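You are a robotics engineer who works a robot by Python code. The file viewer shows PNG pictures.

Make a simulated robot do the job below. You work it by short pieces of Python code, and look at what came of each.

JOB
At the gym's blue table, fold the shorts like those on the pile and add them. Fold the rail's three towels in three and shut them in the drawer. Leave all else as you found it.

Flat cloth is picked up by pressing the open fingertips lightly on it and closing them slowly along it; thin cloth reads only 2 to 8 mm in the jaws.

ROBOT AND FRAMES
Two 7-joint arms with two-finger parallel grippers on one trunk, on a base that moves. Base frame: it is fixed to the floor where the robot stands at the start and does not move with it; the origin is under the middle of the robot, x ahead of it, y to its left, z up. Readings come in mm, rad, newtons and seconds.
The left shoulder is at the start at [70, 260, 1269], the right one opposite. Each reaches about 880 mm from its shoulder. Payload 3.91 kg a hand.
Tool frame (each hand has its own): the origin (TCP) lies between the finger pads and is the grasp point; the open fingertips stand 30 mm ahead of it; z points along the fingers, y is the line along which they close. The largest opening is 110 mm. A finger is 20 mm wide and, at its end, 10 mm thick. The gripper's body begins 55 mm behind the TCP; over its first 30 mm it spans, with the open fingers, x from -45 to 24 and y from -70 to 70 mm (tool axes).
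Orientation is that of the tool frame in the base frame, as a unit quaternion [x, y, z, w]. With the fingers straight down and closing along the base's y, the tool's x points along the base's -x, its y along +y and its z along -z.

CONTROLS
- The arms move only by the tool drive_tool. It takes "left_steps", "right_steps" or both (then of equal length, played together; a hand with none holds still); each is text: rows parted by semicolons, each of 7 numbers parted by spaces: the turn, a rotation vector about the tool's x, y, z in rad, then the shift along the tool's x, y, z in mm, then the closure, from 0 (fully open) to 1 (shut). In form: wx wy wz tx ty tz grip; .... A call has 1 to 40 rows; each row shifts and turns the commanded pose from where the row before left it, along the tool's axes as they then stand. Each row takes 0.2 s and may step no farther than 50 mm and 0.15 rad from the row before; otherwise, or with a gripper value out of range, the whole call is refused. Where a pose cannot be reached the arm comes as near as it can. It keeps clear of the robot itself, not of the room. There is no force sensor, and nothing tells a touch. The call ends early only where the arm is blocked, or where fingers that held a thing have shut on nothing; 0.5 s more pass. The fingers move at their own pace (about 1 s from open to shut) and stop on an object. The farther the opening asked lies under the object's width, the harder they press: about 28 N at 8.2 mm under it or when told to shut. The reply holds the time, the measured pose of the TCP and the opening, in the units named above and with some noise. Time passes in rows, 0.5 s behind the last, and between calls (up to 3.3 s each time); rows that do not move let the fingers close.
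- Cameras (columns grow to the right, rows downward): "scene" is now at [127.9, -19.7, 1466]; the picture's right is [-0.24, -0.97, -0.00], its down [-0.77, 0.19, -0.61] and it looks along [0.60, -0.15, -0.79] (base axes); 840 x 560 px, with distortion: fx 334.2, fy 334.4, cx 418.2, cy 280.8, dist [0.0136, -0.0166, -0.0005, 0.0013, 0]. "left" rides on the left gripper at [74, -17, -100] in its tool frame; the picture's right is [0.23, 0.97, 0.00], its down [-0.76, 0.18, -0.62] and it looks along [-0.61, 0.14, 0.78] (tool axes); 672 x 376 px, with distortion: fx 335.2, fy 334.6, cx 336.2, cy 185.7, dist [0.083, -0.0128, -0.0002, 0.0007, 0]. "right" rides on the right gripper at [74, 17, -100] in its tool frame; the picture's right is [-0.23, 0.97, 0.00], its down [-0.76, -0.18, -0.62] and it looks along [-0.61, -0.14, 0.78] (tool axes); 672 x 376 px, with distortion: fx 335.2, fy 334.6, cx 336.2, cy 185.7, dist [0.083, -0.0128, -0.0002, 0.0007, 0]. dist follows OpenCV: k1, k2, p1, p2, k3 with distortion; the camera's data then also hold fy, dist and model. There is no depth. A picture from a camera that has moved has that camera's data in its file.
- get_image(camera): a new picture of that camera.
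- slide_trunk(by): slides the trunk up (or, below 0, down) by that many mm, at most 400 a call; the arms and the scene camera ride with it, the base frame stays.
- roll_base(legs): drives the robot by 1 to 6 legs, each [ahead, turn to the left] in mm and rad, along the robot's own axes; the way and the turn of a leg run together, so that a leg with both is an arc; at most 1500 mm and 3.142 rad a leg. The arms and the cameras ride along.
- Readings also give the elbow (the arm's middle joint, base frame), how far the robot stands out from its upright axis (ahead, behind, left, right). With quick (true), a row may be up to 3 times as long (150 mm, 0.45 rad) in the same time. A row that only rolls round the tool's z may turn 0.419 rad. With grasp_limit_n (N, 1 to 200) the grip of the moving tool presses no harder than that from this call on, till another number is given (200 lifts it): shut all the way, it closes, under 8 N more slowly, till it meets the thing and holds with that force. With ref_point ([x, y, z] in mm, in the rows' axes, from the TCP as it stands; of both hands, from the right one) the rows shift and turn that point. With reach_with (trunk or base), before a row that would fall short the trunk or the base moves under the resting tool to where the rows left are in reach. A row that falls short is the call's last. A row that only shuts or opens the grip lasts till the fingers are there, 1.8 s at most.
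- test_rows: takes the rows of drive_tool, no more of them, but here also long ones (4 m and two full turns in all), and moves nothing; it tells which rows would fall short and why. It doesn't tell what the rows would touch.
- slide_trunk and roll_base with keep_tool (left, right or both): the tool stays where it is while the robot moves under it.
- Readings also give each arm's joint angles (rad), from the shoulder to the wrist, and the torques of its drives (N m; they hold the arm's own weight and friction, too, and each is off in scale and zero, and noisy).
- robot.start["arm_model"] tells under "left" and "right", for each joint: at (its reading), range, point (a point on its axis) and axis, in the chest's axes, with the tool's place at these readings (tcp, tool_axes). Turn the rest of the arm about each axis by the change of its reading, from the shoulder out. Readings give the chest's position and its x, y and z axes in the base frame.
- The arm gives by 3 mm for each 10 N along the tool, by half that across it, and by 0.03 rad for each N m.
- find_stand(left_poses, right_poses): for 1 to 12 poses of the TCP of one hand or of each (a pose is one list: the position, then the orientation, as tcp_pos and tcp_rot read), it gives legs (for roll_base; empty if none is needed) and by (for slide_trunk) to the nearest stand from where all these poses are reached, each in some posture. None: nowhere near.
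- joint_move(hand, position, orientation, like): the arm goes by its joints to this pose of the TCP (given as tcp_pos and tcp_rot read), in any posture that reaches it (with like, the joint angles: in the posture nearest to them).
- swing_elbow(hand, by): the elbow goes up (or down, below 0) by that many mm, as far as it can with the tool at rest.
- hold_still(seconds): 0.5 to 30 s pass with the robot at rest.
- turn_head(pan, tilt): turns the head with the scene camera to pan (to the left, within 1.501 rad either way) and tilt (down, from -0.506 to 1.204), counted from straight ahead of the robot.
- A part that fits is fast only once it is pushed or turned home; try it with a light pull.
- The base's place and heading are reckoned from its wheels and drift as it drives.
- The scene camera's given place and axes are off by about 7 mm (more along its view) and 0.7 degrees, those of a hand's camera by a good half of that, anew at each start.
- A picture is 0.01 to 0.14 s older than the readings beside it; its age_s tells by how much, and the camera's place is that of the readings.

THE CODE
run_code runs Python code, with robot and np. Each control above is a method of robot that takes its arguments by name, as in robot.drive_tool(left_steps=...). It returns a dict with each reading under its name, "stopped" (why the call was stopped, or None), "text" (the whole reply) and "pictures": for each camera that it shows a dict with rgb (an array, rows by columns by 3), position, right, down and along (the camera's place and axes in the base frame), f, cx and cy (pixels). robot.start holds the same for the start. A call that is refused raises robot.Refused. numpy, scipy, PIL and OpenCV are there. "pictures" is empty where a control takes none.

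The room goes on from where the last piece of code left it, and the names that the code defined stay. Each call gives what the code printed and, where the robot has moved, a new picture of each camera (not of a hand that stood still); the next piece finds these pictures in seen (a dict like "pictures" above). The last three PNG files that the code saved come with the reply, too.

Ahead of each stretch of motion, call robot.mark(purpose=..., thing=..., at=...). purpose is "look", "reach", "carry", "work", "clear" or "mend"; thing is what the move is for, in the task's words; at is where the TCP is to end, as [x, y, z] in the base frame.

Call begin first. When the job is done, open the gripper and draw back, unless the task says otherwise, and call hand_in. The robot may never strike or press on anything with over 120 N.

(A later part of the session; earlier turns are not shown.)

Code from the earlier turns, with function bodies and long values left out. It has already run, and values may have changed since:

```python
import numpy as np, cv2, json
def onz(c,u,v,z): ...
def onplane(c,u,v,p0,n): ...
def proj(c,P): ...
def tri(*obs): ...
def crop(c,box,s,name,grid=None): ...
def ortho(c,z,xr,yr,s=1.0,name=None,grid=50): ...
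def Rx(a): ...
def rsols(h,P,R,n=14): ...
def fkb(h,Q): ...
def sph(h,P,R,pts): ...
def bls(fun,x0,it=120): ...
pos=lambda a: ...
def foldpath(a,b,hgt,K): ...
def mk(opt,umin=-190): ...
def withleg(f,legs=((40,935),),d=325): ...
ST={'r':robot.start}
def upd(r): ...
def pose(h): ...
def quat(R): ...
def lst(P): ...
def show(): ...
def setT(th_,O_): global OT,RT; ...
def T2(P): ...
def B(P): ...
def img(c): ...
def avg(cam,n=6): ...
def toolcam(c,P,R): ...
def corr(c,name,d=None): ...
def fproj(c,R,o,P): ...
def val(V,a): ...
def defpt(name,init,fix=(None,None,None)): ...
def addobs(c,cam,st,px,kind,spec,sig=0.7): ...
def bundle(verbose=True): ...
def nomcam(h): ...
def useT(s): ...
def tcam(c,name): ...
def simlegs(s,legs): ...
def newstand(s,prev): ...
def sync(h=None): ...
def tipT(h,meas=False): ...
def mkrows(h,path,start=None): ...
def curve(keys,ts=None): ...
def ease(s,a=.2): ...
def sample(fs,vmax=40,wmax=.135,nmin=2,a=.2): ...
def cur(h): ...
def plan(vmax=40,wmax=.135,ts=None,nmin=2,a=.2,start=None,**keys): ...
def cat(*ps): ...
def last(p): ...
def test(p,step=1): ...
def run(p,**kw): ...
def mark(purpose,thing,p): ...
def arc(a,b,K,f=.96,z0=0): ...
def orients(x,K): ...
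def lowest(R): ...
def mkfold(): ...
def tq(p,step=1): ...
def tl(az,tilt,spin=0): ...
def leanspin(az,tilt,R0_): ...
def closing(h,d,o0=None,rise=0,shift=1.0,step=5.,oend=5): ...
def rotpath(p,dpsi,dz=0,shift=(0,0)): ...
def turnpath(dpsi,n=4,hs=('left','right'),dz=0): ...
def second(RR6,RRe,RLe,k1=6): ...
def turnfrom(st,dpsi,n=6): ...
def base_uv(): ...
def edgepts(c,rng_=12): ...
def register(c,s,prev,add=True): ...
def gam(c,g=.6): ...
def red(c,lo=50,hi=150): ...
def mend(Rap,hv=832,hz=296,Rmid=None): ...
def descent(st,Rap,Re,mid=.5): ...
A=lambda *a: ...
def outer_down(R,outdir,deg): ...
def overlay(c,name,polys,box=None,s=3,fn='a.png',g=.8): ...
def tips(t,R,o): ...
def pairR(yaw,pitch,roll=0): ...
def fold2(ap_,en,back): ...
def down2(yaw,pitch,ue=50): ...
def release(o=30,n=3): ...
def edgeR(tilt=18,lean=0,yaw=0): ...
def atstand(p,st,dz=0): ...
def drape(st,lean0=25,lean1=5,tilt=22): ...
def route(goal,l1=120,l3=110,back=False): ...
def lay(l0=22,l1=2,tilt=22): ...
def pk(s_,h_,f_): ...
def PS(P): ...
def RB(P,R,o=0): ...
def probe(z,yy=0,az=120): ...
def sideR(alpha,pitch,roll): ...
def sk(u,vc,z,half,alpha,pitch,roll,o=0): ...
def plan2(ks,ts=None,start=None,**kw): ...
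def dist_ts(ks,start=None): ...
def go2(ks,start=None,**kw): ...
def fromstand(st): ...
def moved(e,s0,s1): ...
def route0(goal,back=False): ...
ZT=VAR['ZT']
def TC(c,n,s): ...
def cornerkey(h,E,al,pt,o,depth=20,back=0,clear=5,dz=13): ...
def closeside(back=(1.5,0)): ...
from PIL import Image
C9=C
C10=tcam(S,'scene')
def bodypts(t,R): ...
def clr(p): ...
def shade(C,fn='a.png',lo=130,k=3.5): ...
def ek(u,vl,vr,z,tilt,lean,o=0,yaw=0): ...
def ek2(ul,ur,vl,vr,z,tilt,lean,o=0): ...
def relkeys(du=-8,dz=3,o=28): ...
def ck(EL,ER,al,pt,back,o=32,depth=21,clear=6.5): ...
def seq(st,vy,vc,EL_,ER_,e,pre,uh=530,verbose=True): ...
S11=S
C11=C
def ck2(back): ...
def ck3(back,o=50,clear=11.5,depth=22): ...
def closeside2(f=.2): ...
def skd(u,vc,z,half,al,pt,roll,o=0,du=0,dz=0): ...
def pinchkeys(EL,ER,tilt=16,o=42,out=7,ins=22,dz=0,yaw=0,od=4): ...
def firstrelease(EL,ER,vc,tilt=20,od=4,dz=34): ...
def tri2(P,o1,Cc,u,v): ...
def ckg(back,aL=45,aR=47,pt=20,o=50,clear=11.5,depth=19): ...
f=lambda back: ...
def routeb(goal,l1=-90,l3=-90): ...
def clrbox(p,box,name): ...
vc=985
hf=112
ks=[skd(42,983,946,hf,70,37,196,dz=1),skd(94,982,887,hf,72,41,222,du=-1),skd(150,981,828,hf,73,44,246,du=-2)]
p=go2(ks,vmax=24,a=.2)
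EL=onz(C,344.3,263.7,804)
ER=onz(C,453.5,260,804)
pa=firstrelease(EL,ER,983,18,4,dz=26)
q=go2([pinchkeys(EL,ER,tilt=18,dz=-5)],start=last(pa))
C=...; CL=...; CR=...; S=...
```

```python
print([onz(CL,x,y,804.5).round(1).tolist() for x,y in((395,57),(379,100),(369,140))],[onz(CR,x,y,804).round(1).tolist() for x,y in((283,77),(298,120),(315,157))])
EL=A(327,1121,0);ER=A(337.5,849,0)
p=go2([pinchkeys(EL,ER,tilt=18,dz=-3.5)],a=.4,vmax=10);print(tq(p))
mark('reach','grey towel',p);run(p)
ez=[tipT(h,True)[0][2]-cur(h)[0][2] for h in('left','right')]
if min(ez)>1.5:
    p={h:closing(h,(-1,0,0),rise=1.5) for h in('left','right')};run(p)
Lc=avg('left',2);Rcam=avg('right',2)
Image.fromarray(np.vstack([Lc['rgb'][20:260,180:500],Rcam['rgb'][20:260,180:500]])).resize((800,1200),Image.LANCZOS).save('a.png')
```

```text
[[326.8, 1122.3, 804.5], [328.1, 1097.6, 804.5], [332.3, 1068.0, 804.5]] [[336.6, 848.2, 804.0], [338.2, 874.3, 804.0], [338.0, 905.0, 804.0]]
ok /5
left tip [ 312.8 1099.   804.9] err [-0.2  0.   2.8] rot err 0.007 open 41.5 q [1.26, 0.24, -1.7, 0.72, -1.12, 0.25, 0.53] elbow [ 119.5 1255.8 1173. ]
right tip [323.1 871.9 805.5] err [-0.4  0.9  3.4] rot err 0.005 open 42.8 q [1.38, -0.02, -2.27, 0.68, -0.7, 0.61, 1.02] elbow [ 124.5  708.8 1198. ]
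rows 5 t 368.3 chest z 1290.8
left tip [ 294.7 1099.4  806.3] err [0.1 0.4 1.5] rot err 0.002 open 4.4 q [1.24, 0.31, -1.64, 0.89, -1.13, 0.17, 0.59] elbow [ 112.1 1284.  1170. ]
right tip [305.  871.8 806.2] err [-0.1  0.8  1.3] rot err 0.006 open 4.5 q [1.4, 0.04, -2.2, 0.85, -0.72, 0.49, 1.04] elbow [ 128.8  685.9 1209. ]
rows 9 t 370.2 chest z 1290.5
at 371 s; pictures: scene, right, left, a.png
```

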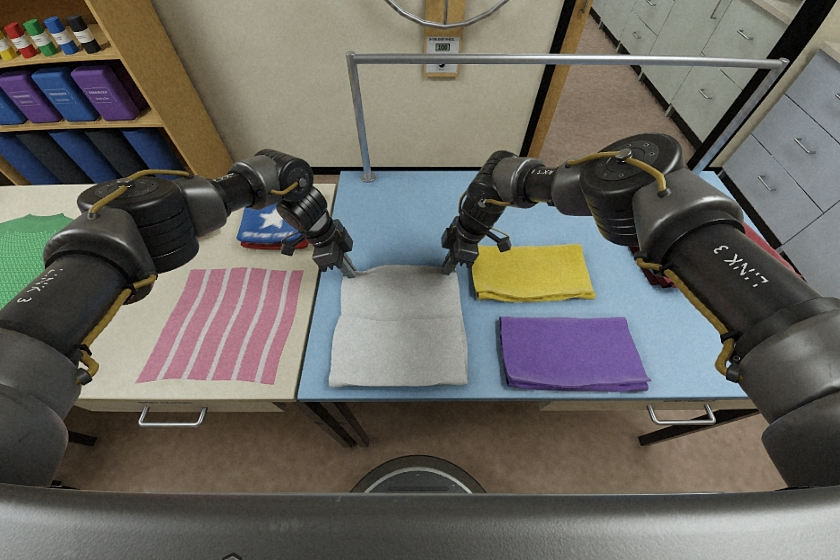

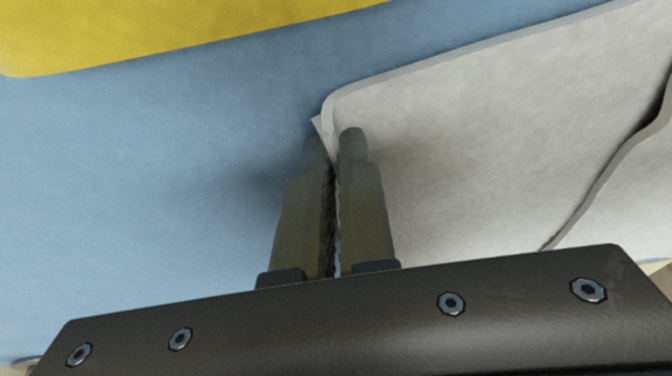

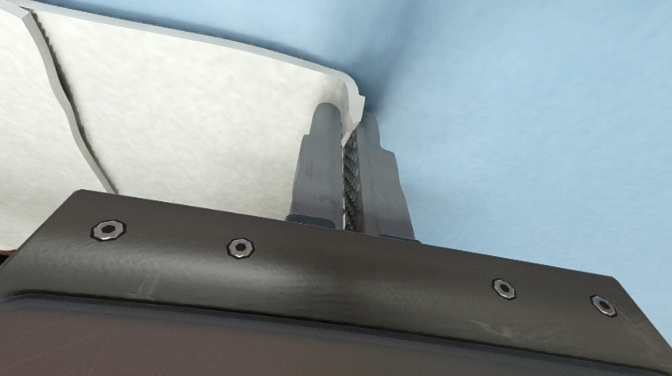

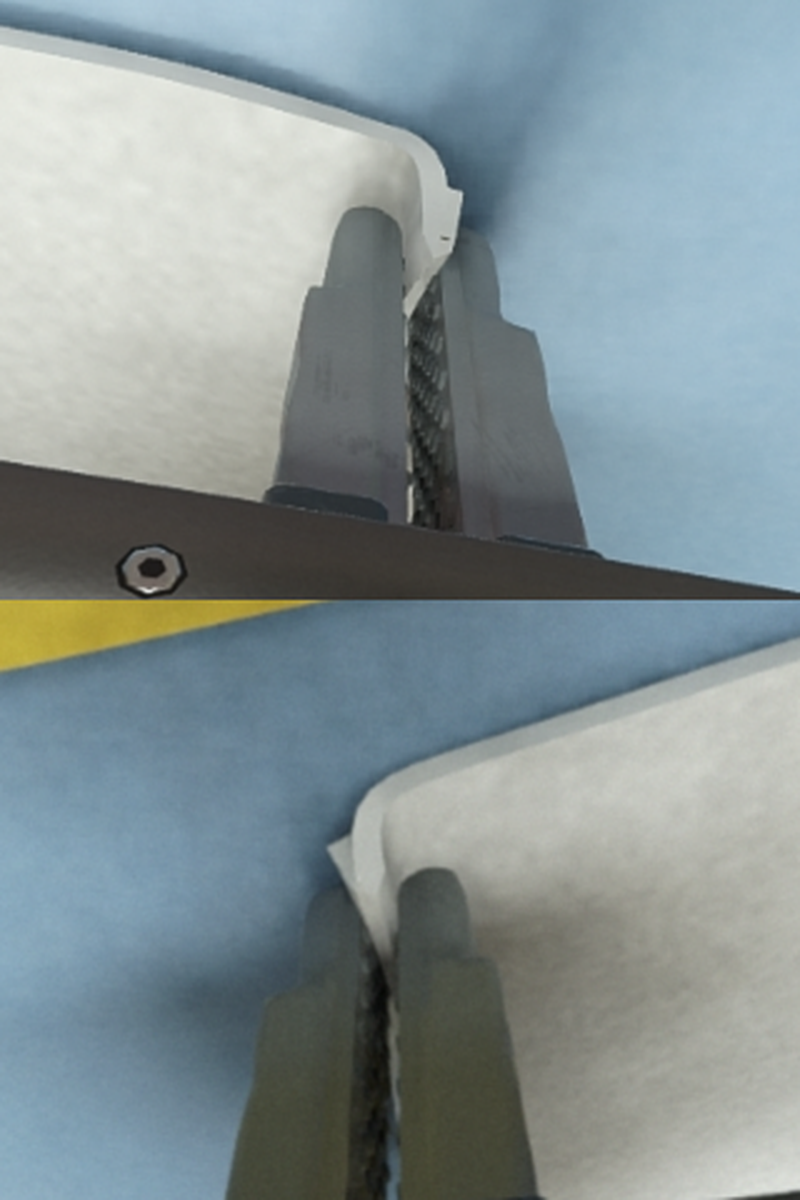

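```python
ks=[ek2(265,274,1098.5,870.5,843,18,3),ek2(183,186,1098,869.5,913,21,20),ek2(122,121,1097,869,888,25,34),ek2(62,57,1096.5,868.5,836,28,44)]
p=go2(ks,vmax=26);print(tq(p));clrbox(p,(0,185,470,775),'purple')
if tq(p).startswith('ok'):
    mark('work','grey towel',p);run(p)
    S=avg('scene',5);C=tcam(S,'scene');ortho(C,ZT+20,(-60,290),(730,1230),2,'a.png')
```

```text
ok /18
purple right lowest [  9. 729. 873.]
left tip [  61.7 1097.4  835.8] err [-0.3  0.9 -0.2] rot err 0.003 open 4.0 q [0.24, 0.92, -1.37, 2.26, 0.37, -0.76, -0.53] elbow [-168.8 1484.2 1045. ]
right tip [ 56.5 869.8 836. ] err [-0.5  1.3 -0. ] rot err 0.003 open 4.1 q [0.57, 0.63, -1.89, 2.22, 0.86, -0.95, -0.72] elbow [ -79.8  478.6 1012. ]
rows 18 t 375.6 chest z 1288.8
at 376 s; pictures: scene, right, left, a.png
```

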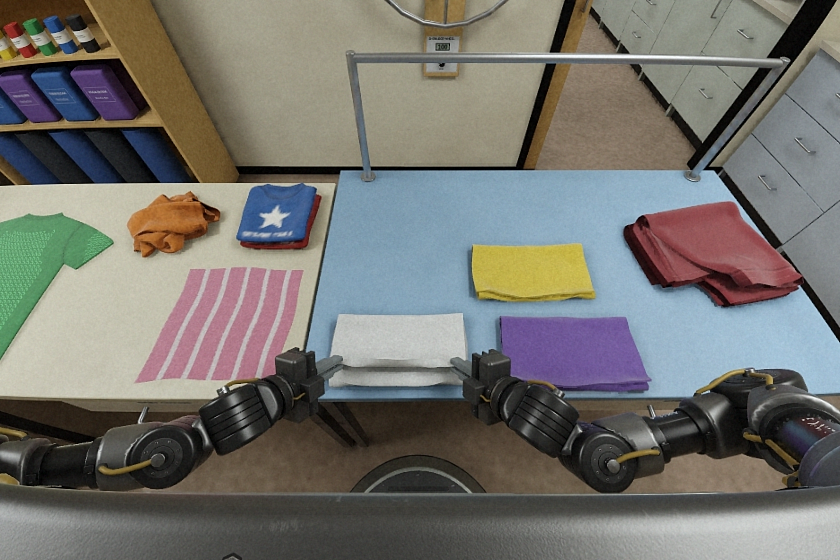

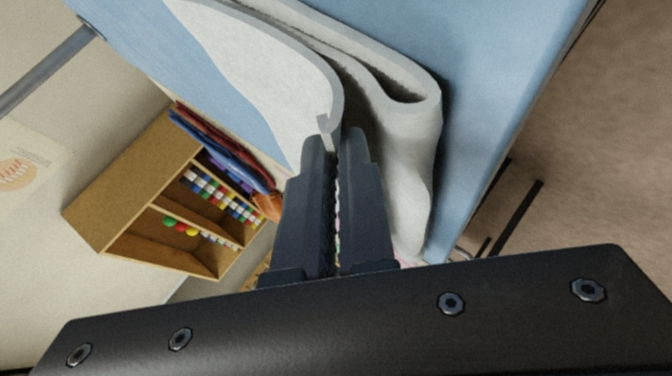

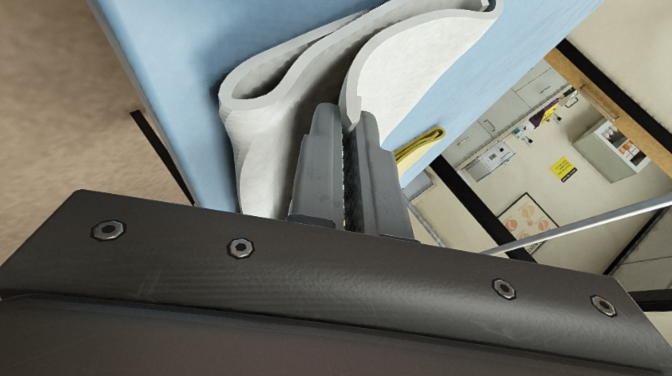

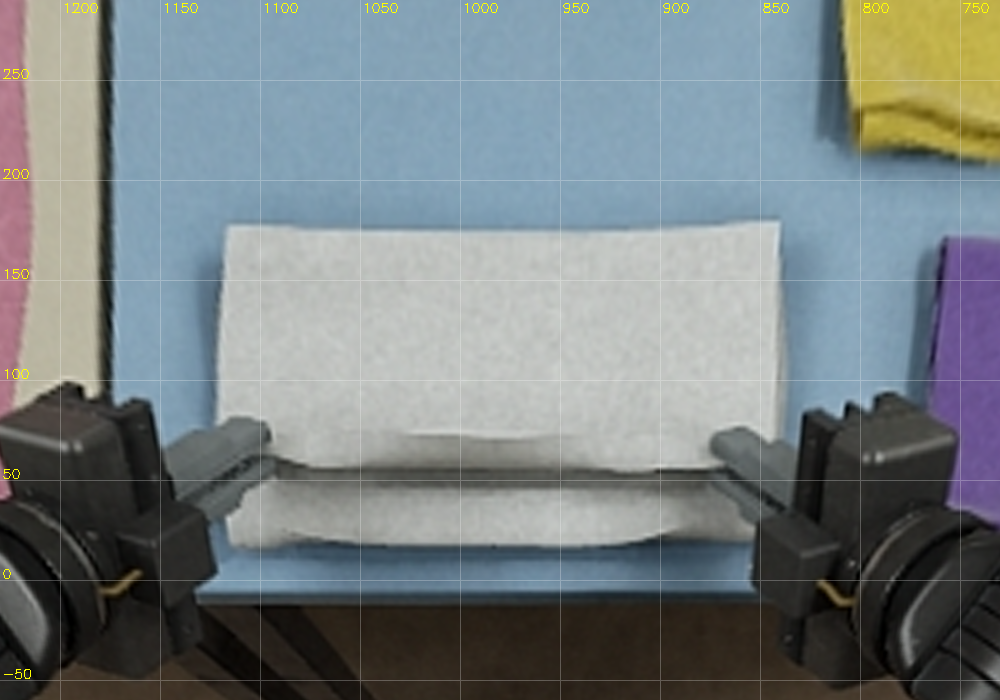

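```python
C14=C;S14=S
crop(gam(S14,.8),(620,385,760,445),8,'a.png',10);crop(gam(S11,.8),(460,405,580,460),8,'b.png',10)
b0=base_uv();print(b0)
for j in robot.start['arm_model']['right'].get('joints',[]) if isinstance(robot.start['arm_model']['right'],dict) else []: print(j.get('range'))
print(str(robot.start['arm_model']['right'])[:900])
```

```text
[-309.8  941.5   -0.5]
{'at': [1.67517, 0.9547, -2.00067, 1.99927, -1.23185, -0.08709, 2.59024], 'range': [[-1.15192, 2.96706], [-0.40143, 2.56563], [-2.56563, 2.56563], [0.03491, 2.51327], [-1.46608, 1.46608], [-2.00713, 2.00713], [-3.00197, 3.00197]], 'point': [[69.8, -187.5, 0.1], [69.8, -259.9, 0.1], [135.0, -352.5, 7.0], [311.5, -552.4, 12.6], [447.2, -379.1, -67.1], [441.6, -375.7, -144.4], [441.7, -375.7, -199.4]], 'axis': [[0.0, -1.0, 0.0002], [0.1043, -0.0002, -0.9945], [0.5747, -0.8161, 0.0604], [0.2435, 0.2411, 0.9395], [0.8474, -0.524, -0.0852], [0.5259, 0.8505, -0.0006], [0.0012, -0.0014, -1.0]], 'slides': [False, False, False, False, False, False, False], 'tcp': [441.8, -375.9, -334.4], 'tool_axes': [[-1.0, 0.0024, -0.0012], [0.0024, 1.0, -0.0014], [0.0012, -0.0014, -1.0]]}
at 376 s; pictures: a.png, b.png
```

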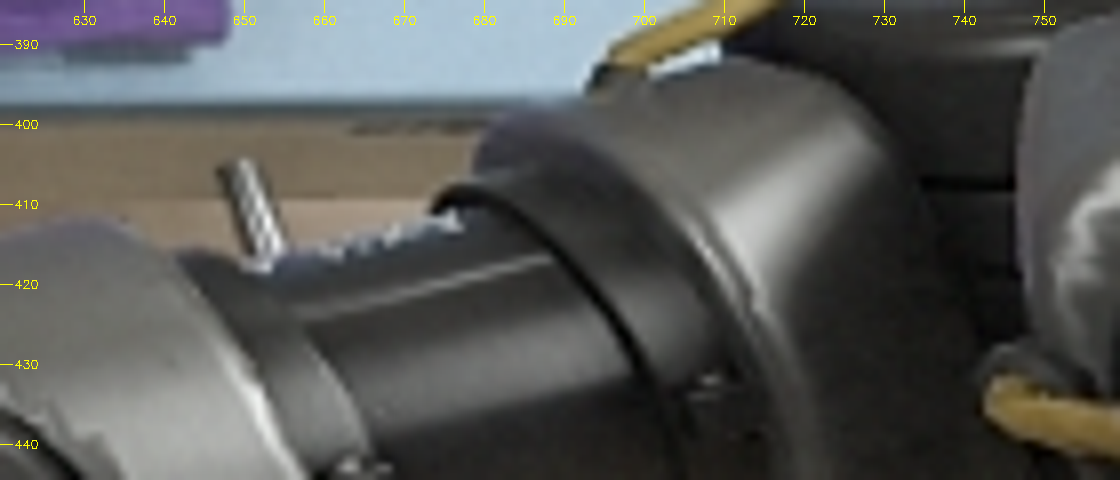

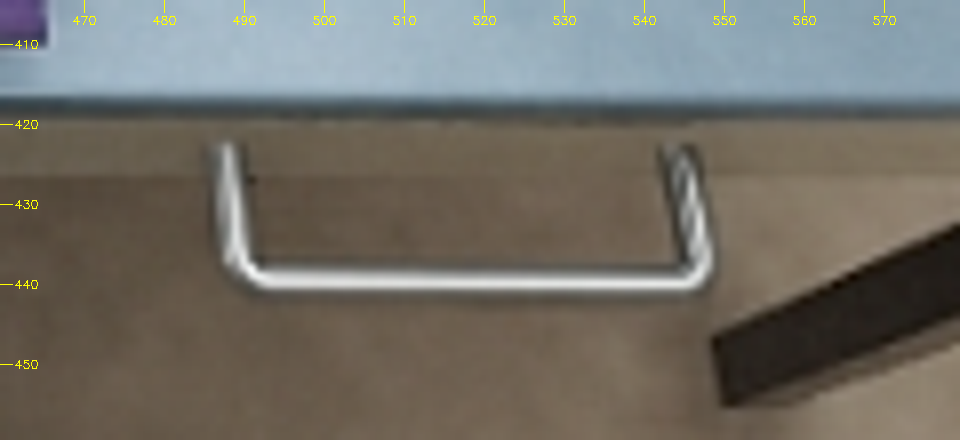

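```python
f=lambda p:((p[0]-.5)/2,(p[1]-.5)/2)
print(tri((C9,*f((689,787))),(C11,489.3,439.3),(C10,*f((969,820)))),tri((C9,*f((797,787))),(C11,547.3,439.7),(C10,*f((1080,818)))))
print(tri((C9,*f((693,757))),(C11,487.5,422.7),(C10,*f((965,789)))))
HB=A(-27,362,703)
def hk(du=0,back=0,o=40,pitch=32,roll=90,depth=13,al=0):
    R=sideR(al,pitch,roll)[1];return (HB+A(du,0,0)+(depth-back)*R[:,2],R,o)
rel=relkeys(du=-3,dz=2);e=last(rel)
k1=tuple((e[h][0]-30*e[h][1][:,2]+A(-16,0,4),e[h][1],30) for h in('left','right'))
k2=(ek(110,1120,0,960,20,15,54)[0],(A(130,800,960),sideR(50,40,110)[1],40))
pa=cat(rel,go2([k1,k2],start=e));print(tq(pa),len(pa['left']))
for hd in(-45,-60,-75):
  for dzt in(0,-80,-160):
    st=(b0[0],b0[1],hd);e=moved(last(pa),b0,st);e={h:(k[0]+A(0,0,dzt),k[1],k[2]) for h,k in e.items()}
    q=plan(right=[hk(back=70),hk(),hk(du=-420)],start=e);q=atstand(q,st,dzt)
    print(hd,dzt,e['right'][0].round(),tq(cat({'right':pa['right']},q),2)[:120])
```

```text
(array([-27.6, 423.8, 695.1]), [1.9, 1.1, 1.1]) (array([-26.6, 293. , 697.3]), [0.3, 1.0, 0.8])
(array([  7.9, 424.1, 696.7]), [1.2, 0.4, 1.0])
left hand would fall short: row 10, 11, 12 (row 10: joint 4 at its end (1 is at the shoulder); short by 8.0 mm and 0.035 rad; another posture of the a /14 14
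-45 0 [-95. 532. 960.] ok /32
-45 -80 [-95. 532. 880.] ok /32
-45 -160 [-95. 532. 800.] ok /32
-60 0 [-208.  491.  960.] ok /32
-60 -80 [-208.  491.  880.] ok /32
-60 -160 [-208.  491.  800.] ok /32
-75 0 [-328.  480.  960.] right hand would fall short: row 17, 18, 19, 20, 21, 22, 23, 24, 25, 26 (row 17: the arm is stretched; short by 4.0 mm a
-75 -80 [-328.  480.  880.] ok /32
-75 -160 [-328.  480.  800.] ok /32
at 376 s; pictures: scene
```

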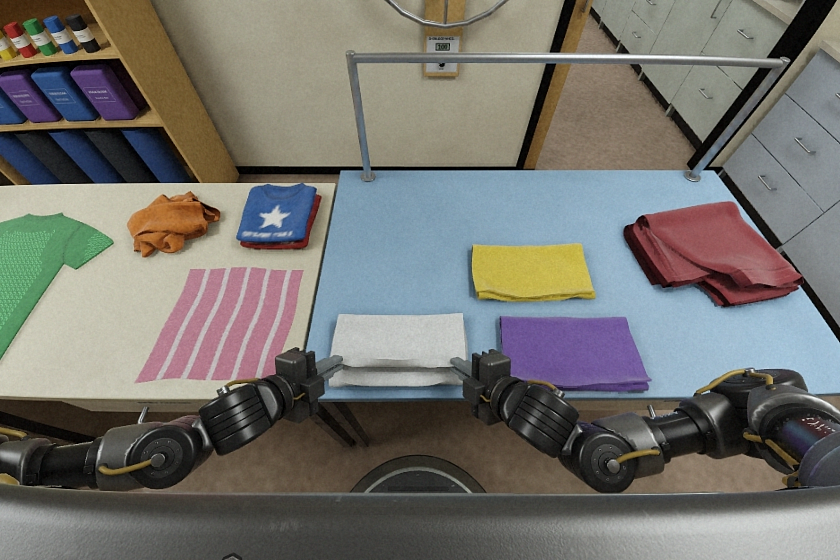

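```python
HB=A(-27,358,696)
k1=tuple((last(rel)[h][0]-26*last(rel)[h][1][:,2]+A(-16,0,2),last(rel)[h][1],30) for h in('left','right'))
k2=(ek(150,1110,0,925,20,14,54)[0],(A(140,800,950),sideR(55,40,115)[1],40))
pa=cat(rel,go2([k1,k2],start=last(rel)));print(tq(pa),len(pa['left']));clr(pa)
for st in((-265,870,-35),(-265,870,-45),(-280,860,-40)):
    e=moved(last(pa),b0,st)
    q=plan(right=[hk(back=70),hk(),hk(du=-440)],start=e)
    print(st,e['right'][0].round(),e['left'][0].round(),tq(cat({'right':pa['right']},atstand(q,st)),2)[:120])
    pb=go2([ek(45,715,530,880,12,10,54),ek(45,715,530,806,12,10,54),ek(120,715,530,990,12,10,0)],start=e)
    print('  purple',tq(cat(pa,atstand(pb,st)),2)[:140])
```

```text
ok /15 15
left body over table min z 855.0 over pile None max u 201.0
right body over table min z 905.0 over pile None max u 174.0
(-265, 870, -35) [ 26. 499. 950.] [209. 749. 925.] ok /34
  purple ok /18
(-265, 870, -45) [-43. 454. 950.] [181. 668. 925.] ok /34
  purple left hand would fall short: row 12, 13, 14 (row 12: joint 3, 7 at its end (1 is at the shoulder); short by 9.0 mm and 0.035 rad; another pos
(-280, 860, -40) [-23. 465. 950.] [182. 698. 925.] ok /34
  purple ok /19
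at 376 s; pictures: scene
```

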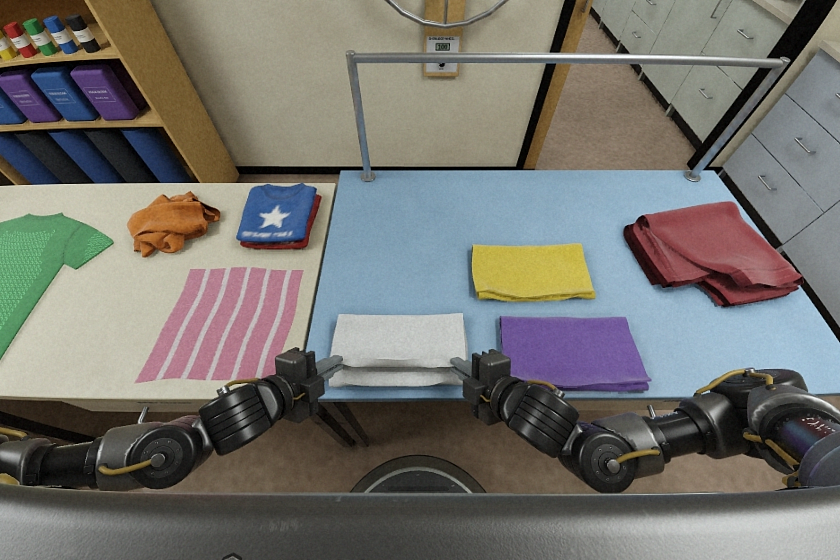

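```python
mark('clear','grey towel',pa);run(pa)
S=avg('scene',4);C=tcam(S,'scene');S14b=S;C14b=C;ortho(C,ZT+22,(-40,420),(430,1200),1.5,'a.png')
```

```text
left tip [ 150.2 1110.2  925.7] err [0.2 0.2 0.7] rot err 0.005 open 53.7 q [1.39, 0.78, -1.69, 2.18, -1.03, -0.4, 1.23] elbow [  50.  1441.2 1232. ]
right tip [140.  801.3 950.5] err [0.  1.3 0.5] rot err 0.006 open 38.4 q [1.42, 0.93, -2.11, 2.29, -0.1, -0.52, 0.22] elbow [  -2.3  391.3 1236. ]
rows 15 t 379.3 chest z 1288.5
at 379 s; pictures: scene, right, left, a.png
```

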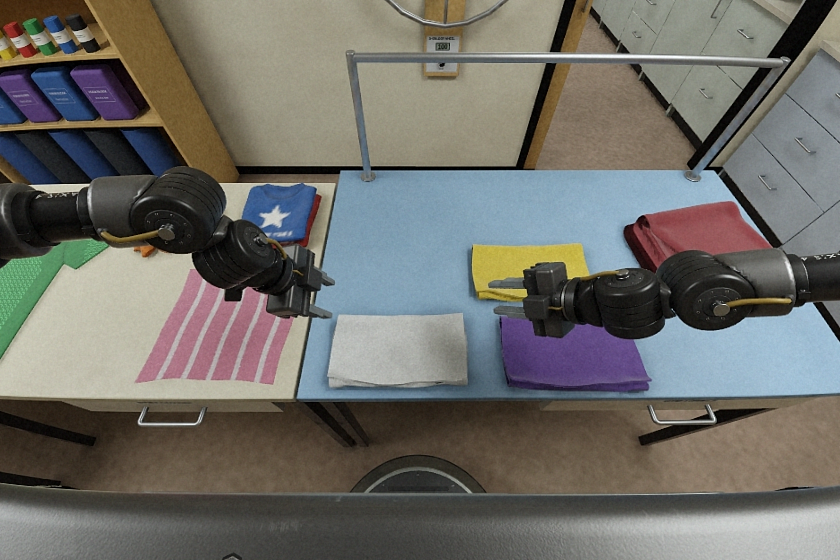

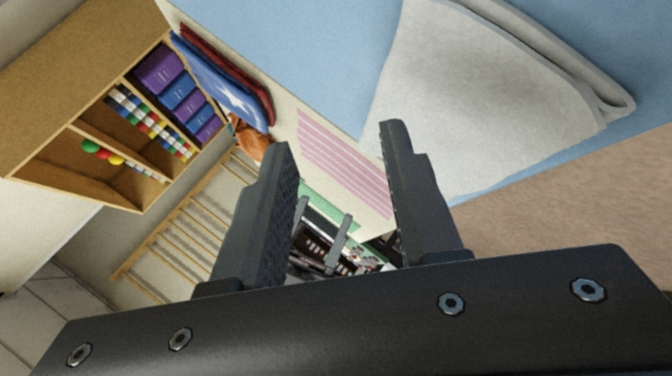

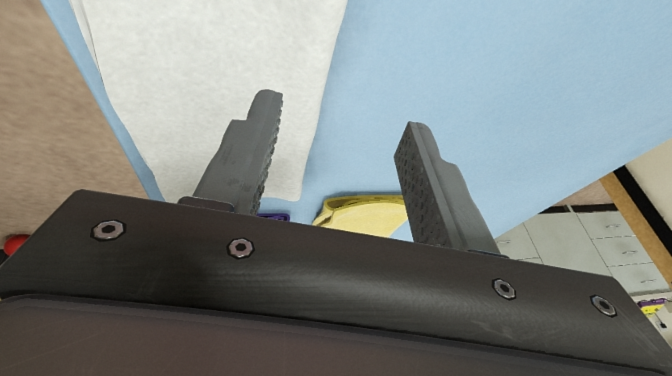

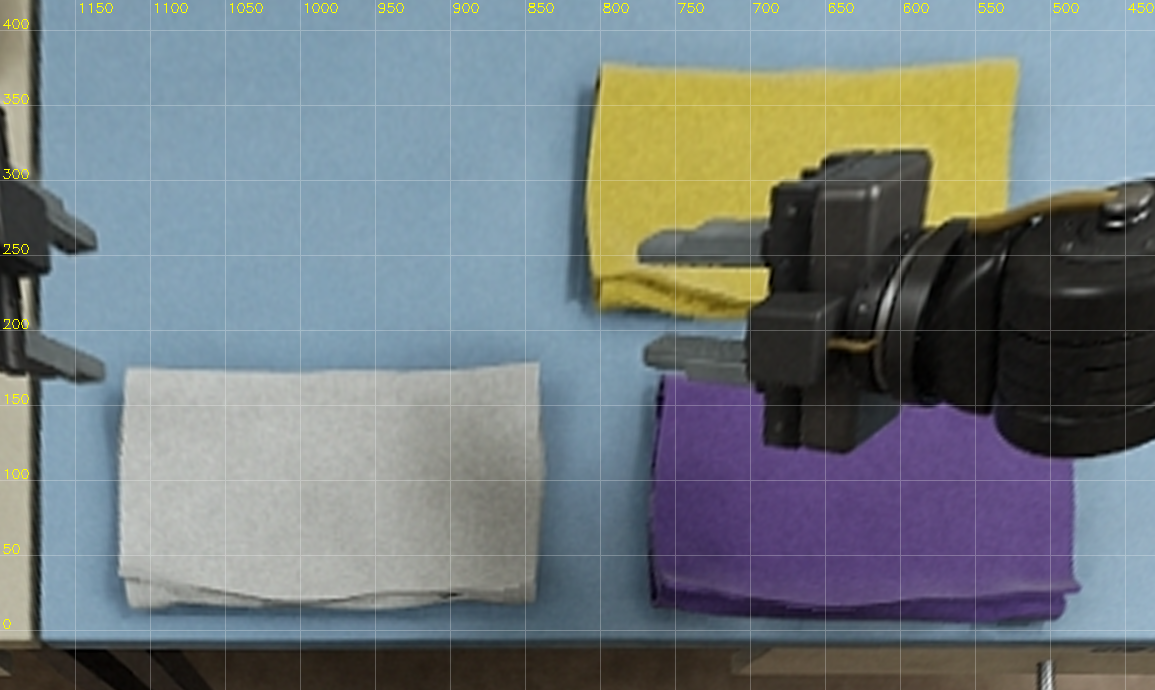

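```python
legs=route(A(-268,868,-35),l1=18,l3=25)
robot.mark(purpose='reach',thing='drawer',at=lst(B(HB)))
r=upd(robot.roll_base(legs=legs));S=avg('scene',5);register(S,'s15','s14');sync();show()
C=tcam(S,'scene');print(proj(C,[[-27,424,696],[-27,293,696]]))
Image.fromarray(gam(S,.85)['rgb']).resize((1680,1120),Image.LANCZOS).save('s.png')
```

```text
[[18.0, -1.2585], [45.8, 0.0], [25.0, 0.6566]] [array([-296.2,  931.5,  -72.6]), array([-282.5,  887.8,  -72.6]), array([-268.,  868.,  -35.])]
reg s15 [-19.7, 614.73, -494.42] {'F': (19, -0.19), 'B': (28, 0.25), 'R': (12, 0.01), 'L': (19, 0.05)} base [-264.2  867.7  -34.2]
t 385.4 base [657.0, 412.7, -0.945] chest [658.5, 411.6, 1288.5]
left tcp [1071.4  154.6  952.5] uv [211.1 765.  952.5] z [0.0, -0.41, -0.91] y [0.81, -0.54, 0.24] open 53.7 q [1.38, 0.78, -1.69, 2.18, -1.03, -0.4, 1.23]
right tcp [790.4 -33.6 968.6] uv [ 10.  493.1 968.6] z [0.71, 0.28, -0.64] y [-0.7, 0.18, -0.69] open 38.4 q [1.42, 0.93, -2.1, 2.28, -0.09, -0.52, 0.21]
[[513.8 352.1]
 [551.5 325.3]]
at 385 s; pictures: scene, right, left, s.png
```

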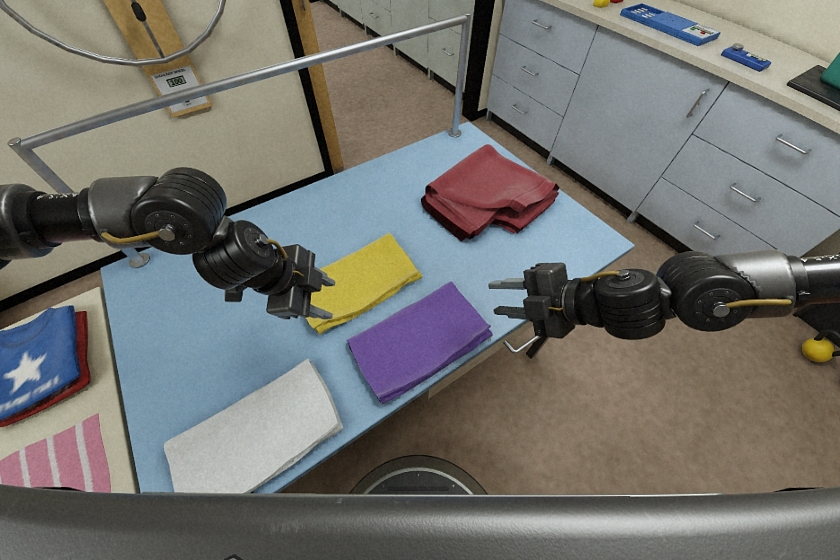

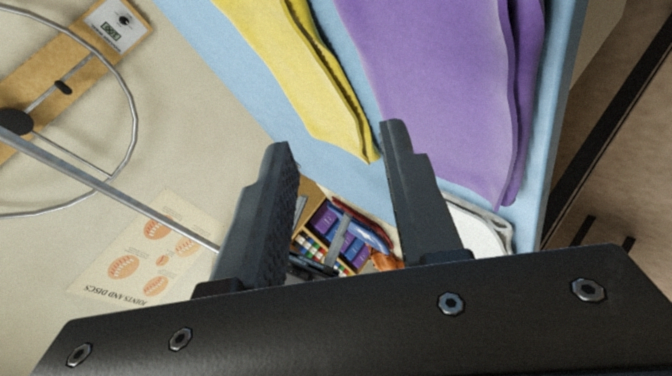

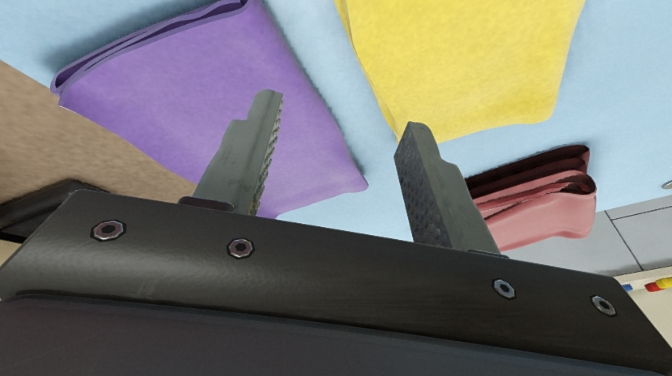

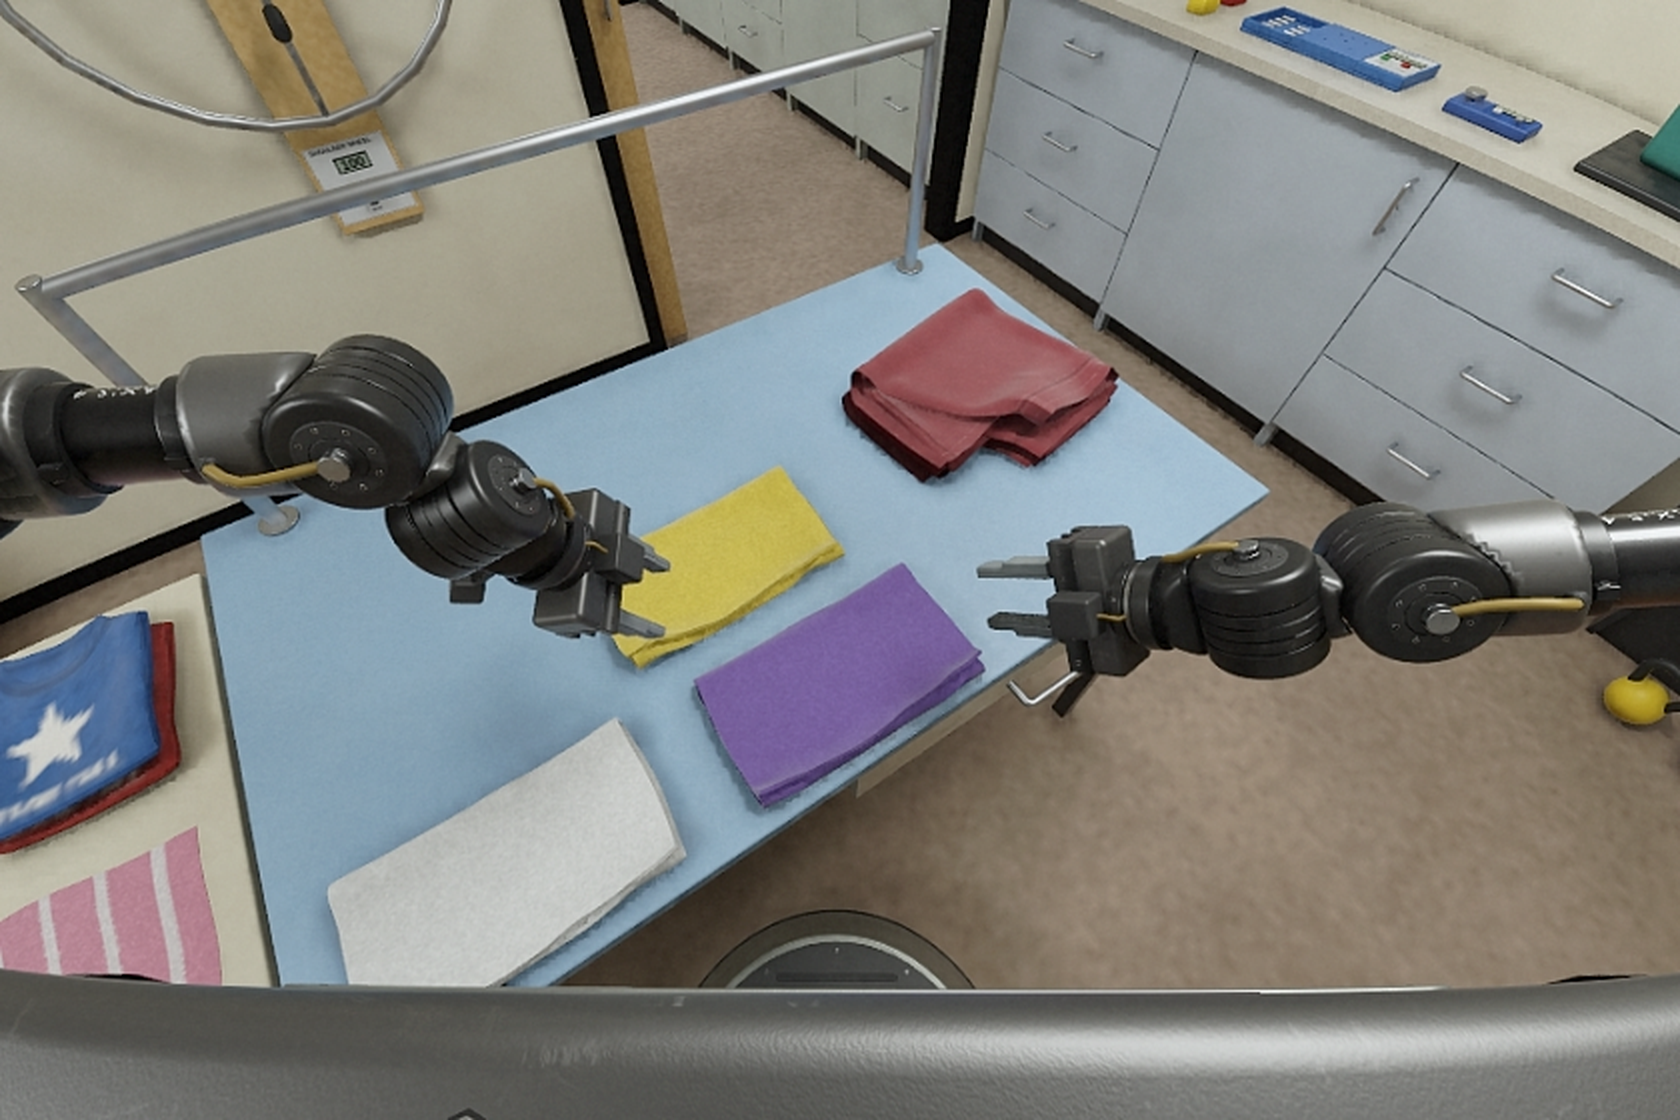

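```python
p=plan(right=[(A(-75,405,860),sideR(8,36,100)[1],36),hk(back=52,o=34,depth=15)],ts=[0,1,2],a=.25);print(tq(p));clr(p)
mark('reach','drawer',p);run(p)
Rcam=avg('right',3);CR=tcam(Rcam,'right');S=avg('scene',4);C=tcam(S,'scene')
overlay(Rcam,'right',[np.array([[8,424,696],[-27,424,696],[-27,293,696],[8,293,696]])],None,1.8,'a.png',.8)
```

```text
ok /13
right body over table min z 1038.0 over pile None max u 16.0
right tip [-59.1 357.1 715.9] err [-0.7 -0.9  0.3] rot err 0.004 open 35.4 q [0.69, 0.92, -2.07, 1.52, 0.7, -0.1, -0.45] elbow [-391.4  295.8 1084. ]
rows 13 t 388.4 chest z 1288.8
at 388 s; pictures: scene, right, a.png
```

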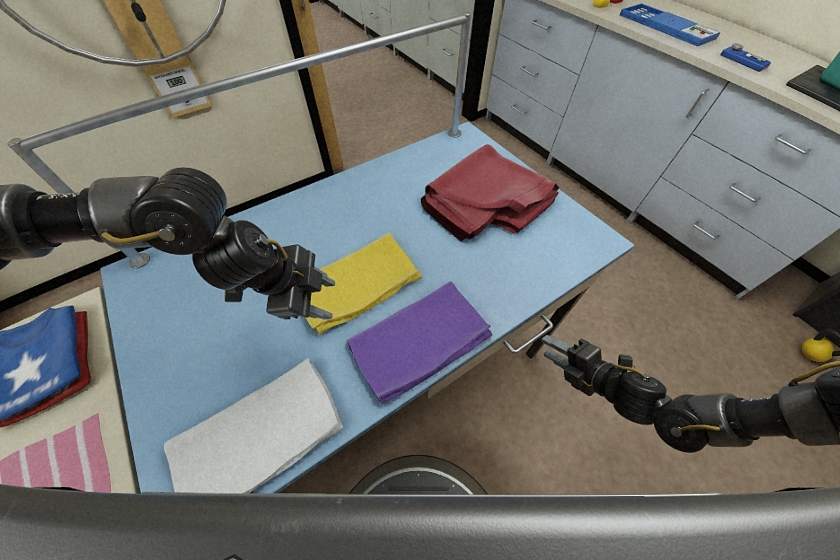

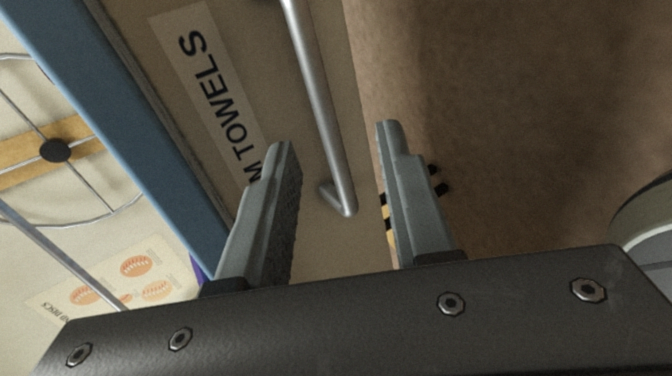

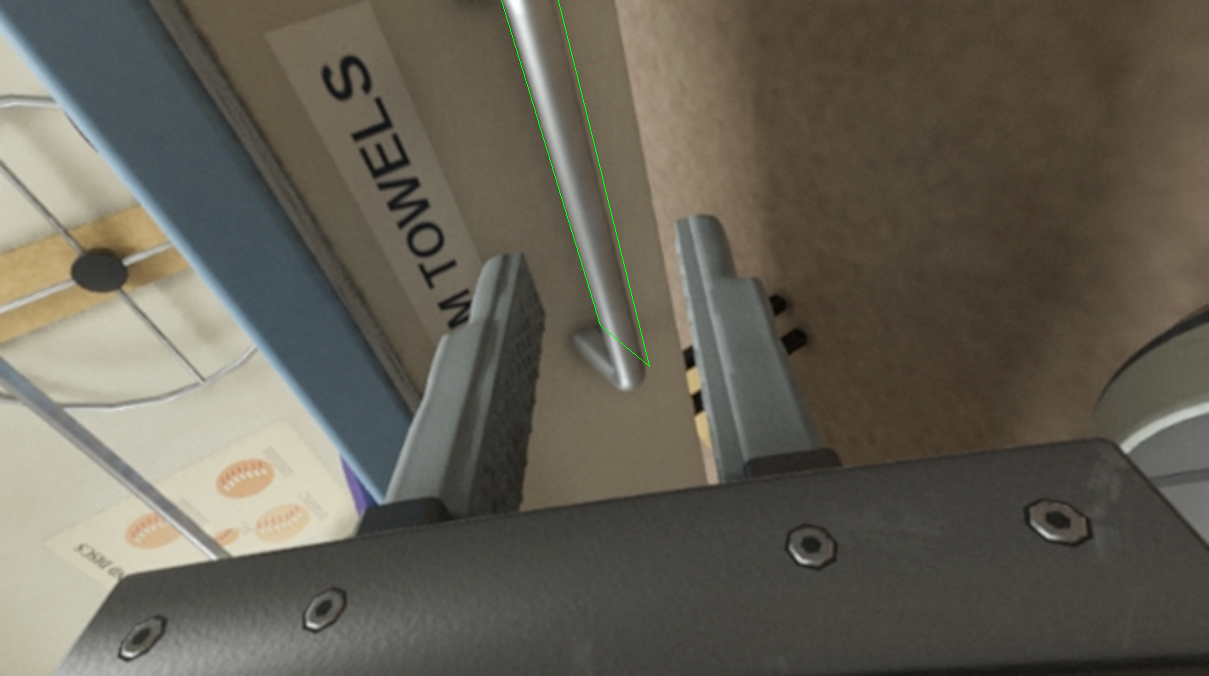

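```python
crop(gam(S,.7),(490,300,580,370),12,'a.png',10)
print(tri((C,514.5,352),(CR,350,213)),tri((C,505.3,342.5),(CR,325,189)))
for px in((291,0),(313,80),(333,150),(346,200)):
    print([onplane(CR,*px,A(u,0,0),A(1,0,0)).round(1).tolist() for u in(-27,-31)])
```

```text
(array([-29.1, 425.9, 705. ]), [0.7, 0.7]) (array([  2.8, 426. , 704.2]), [2.1, 2.1])
[[-27.0, 302.9, 704.2], [-31.0, 302.2, 705.9]]
[[-27.0, 336.8, 704.4], [-31.0, 335.3, 706.1]]
[[-27.0, 377.7, 704.2], [-31.0, 375.0, 705.9]]
[[-27.0, 415.4, 704.9], [-31.0, 411.7, 706.5]]
at 388 s; pictures: a.png
```

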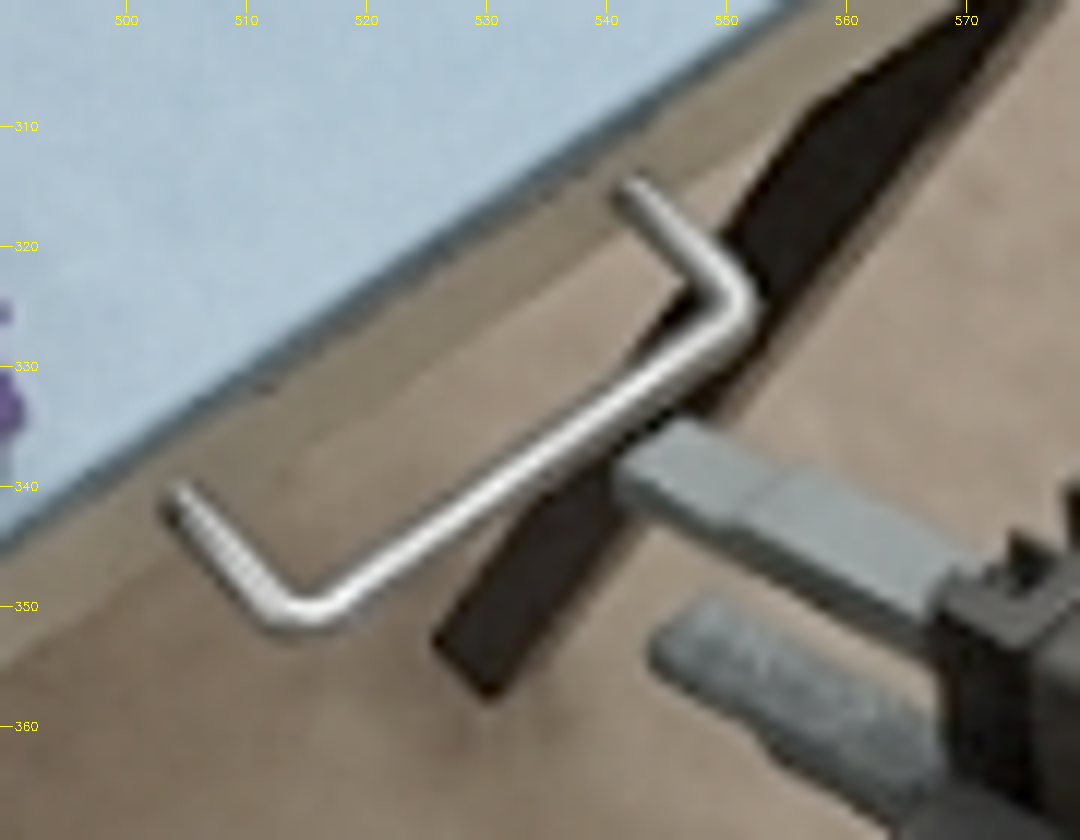

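```python
HB=A(-28.5,361,705)
p=plan(right=[hk(back=26,o=30,depth=16),hk(o=30,depth=16)],ts=[0,1,1.8],a=.3,vmax=14)
k=p['right'][-1];p['right']+=[(k[0],k[1],20),(k[0],k[1],0),(k[0],k[1],0),(k[0],k[1],0)]
print(tq(p));mark('reach','drawer',p);run(p)
if 6<ST['r']['right_opening']<14:
    p=plan(right=[hk(du=-220,o=0,depth=16)],a=.35,vmax=20);print(tq(p));mark('work','drawer',p);run(p)
S=avg('scene',4);C=tcam(S,'scene');crop(gam(S,.7),(380,220,760,500),3,'a.png',20)
```

```text
ok /10
right tip [-15.5 359.9 695.8] err [-0.6 -1.1 -0.7] rot err 0.001 open 10.8 q [0.69, 0.81, -2.02, 1.39, 0.65, -0.1, -0.4] elbow [-357.8  308.9 1063. ]
rows 10 t 391.5 chest z 1288.7
ok /17
right tip [-234.1  360.8  695.7] err [ 0.8 -0.2 -0.8] rot err 0.006 open 10.8 q [0.37, 1.04, -2.11, 1.41, 1.03, 0.12, -0.48] elbow [-478.2  318.9 1084. ]
rows 17 t 395.3 chest z 1288.0
at 395 s; pictures: scene, right, a.png
```

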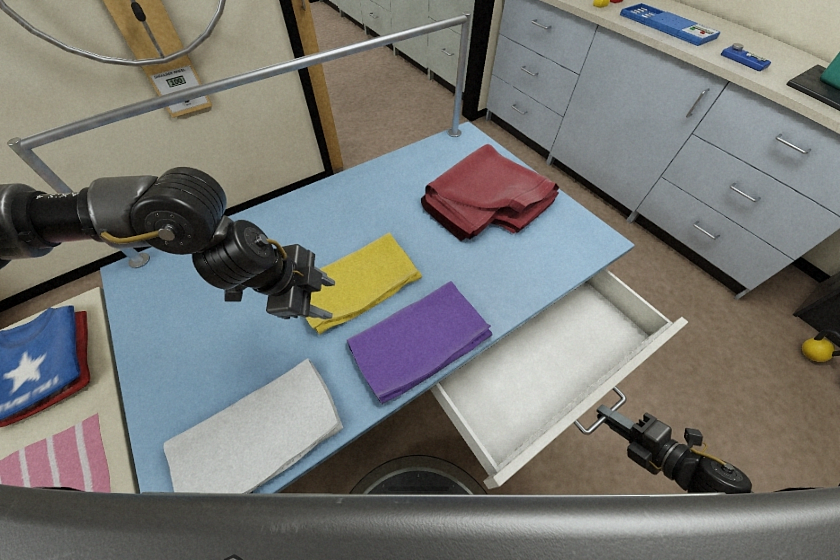

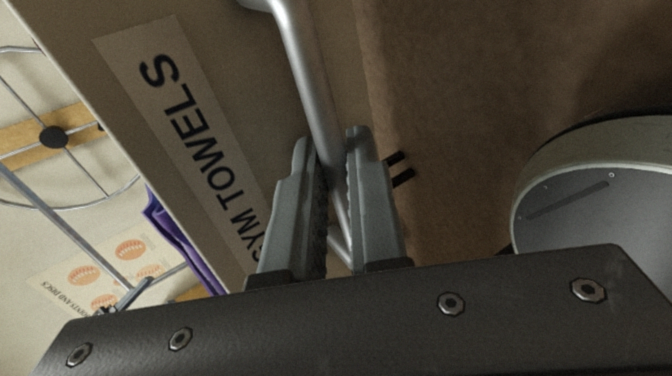

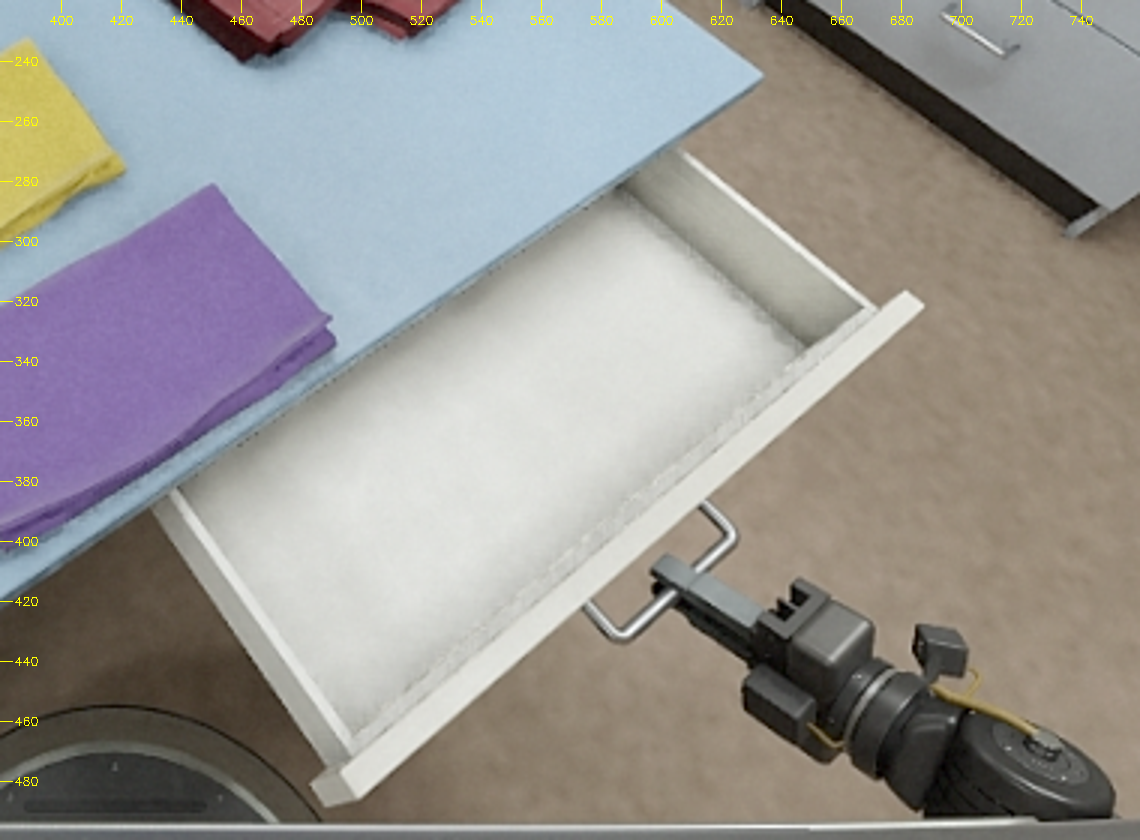

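```python
S15a=S;C15a=C
p=plan(right=[hk(du=-315,o=0,depth=16)],a=.3,vmax=12);print(tq(p));mark('work','drawer',p);run(p,grasp_limit_n=12)
```

```text
ok /12
right tip [-330.1  361.2  695.8] err [-0.2  0.2 -0.7] rot err 0.009 open 10.9 q [0.14, 1.06, -2.06, 1.23, 1.22, 0.25, -0.38] elbow [-520.8  342.9 1081. ]
rows 12 t 398.0 chest z 1288.1
at 398 s; pictures: scene, right
```

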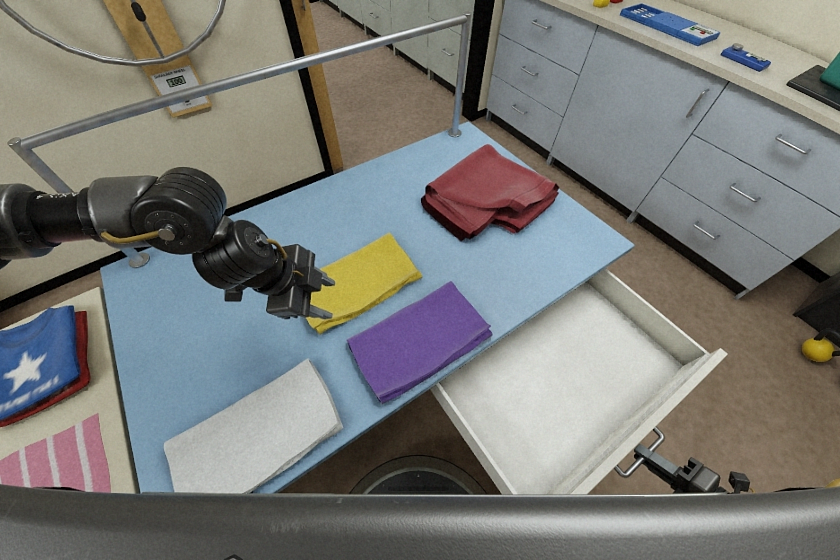

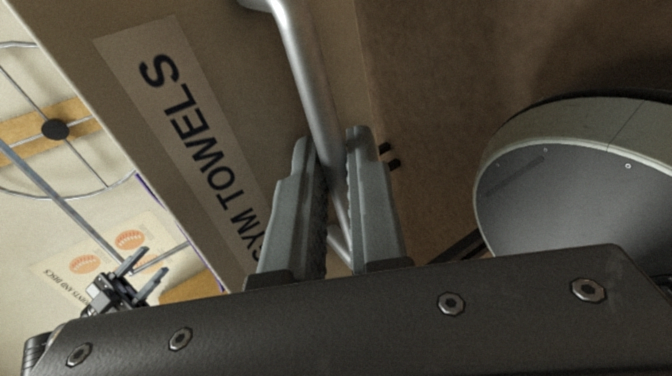

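```python
p=plan(right=[hk(du=-370,o=0,depth=16)],a=.3,vmax=9);print(tq(p));mark('work','drawer',p);run(p)
S=avg('scene',6);C=tcam(S,'scene');crop(gam(S,1.0),(400,240,800,510),3,'a.png',20)
```

```text
ok /9
right tip [-372.4  359.7  700.5] err [12.5 -1.3  3.9] rot err 0.034 open 10.9 q [-0.12, 1.06, -1.76, 1.1, 1.25, 0.41, -0.34] elbow [-556.2  370.6 1078. ]
rows 9 t 400.3 chest z 1287.9
at 400 s; pictures: scene, right, a.png
```

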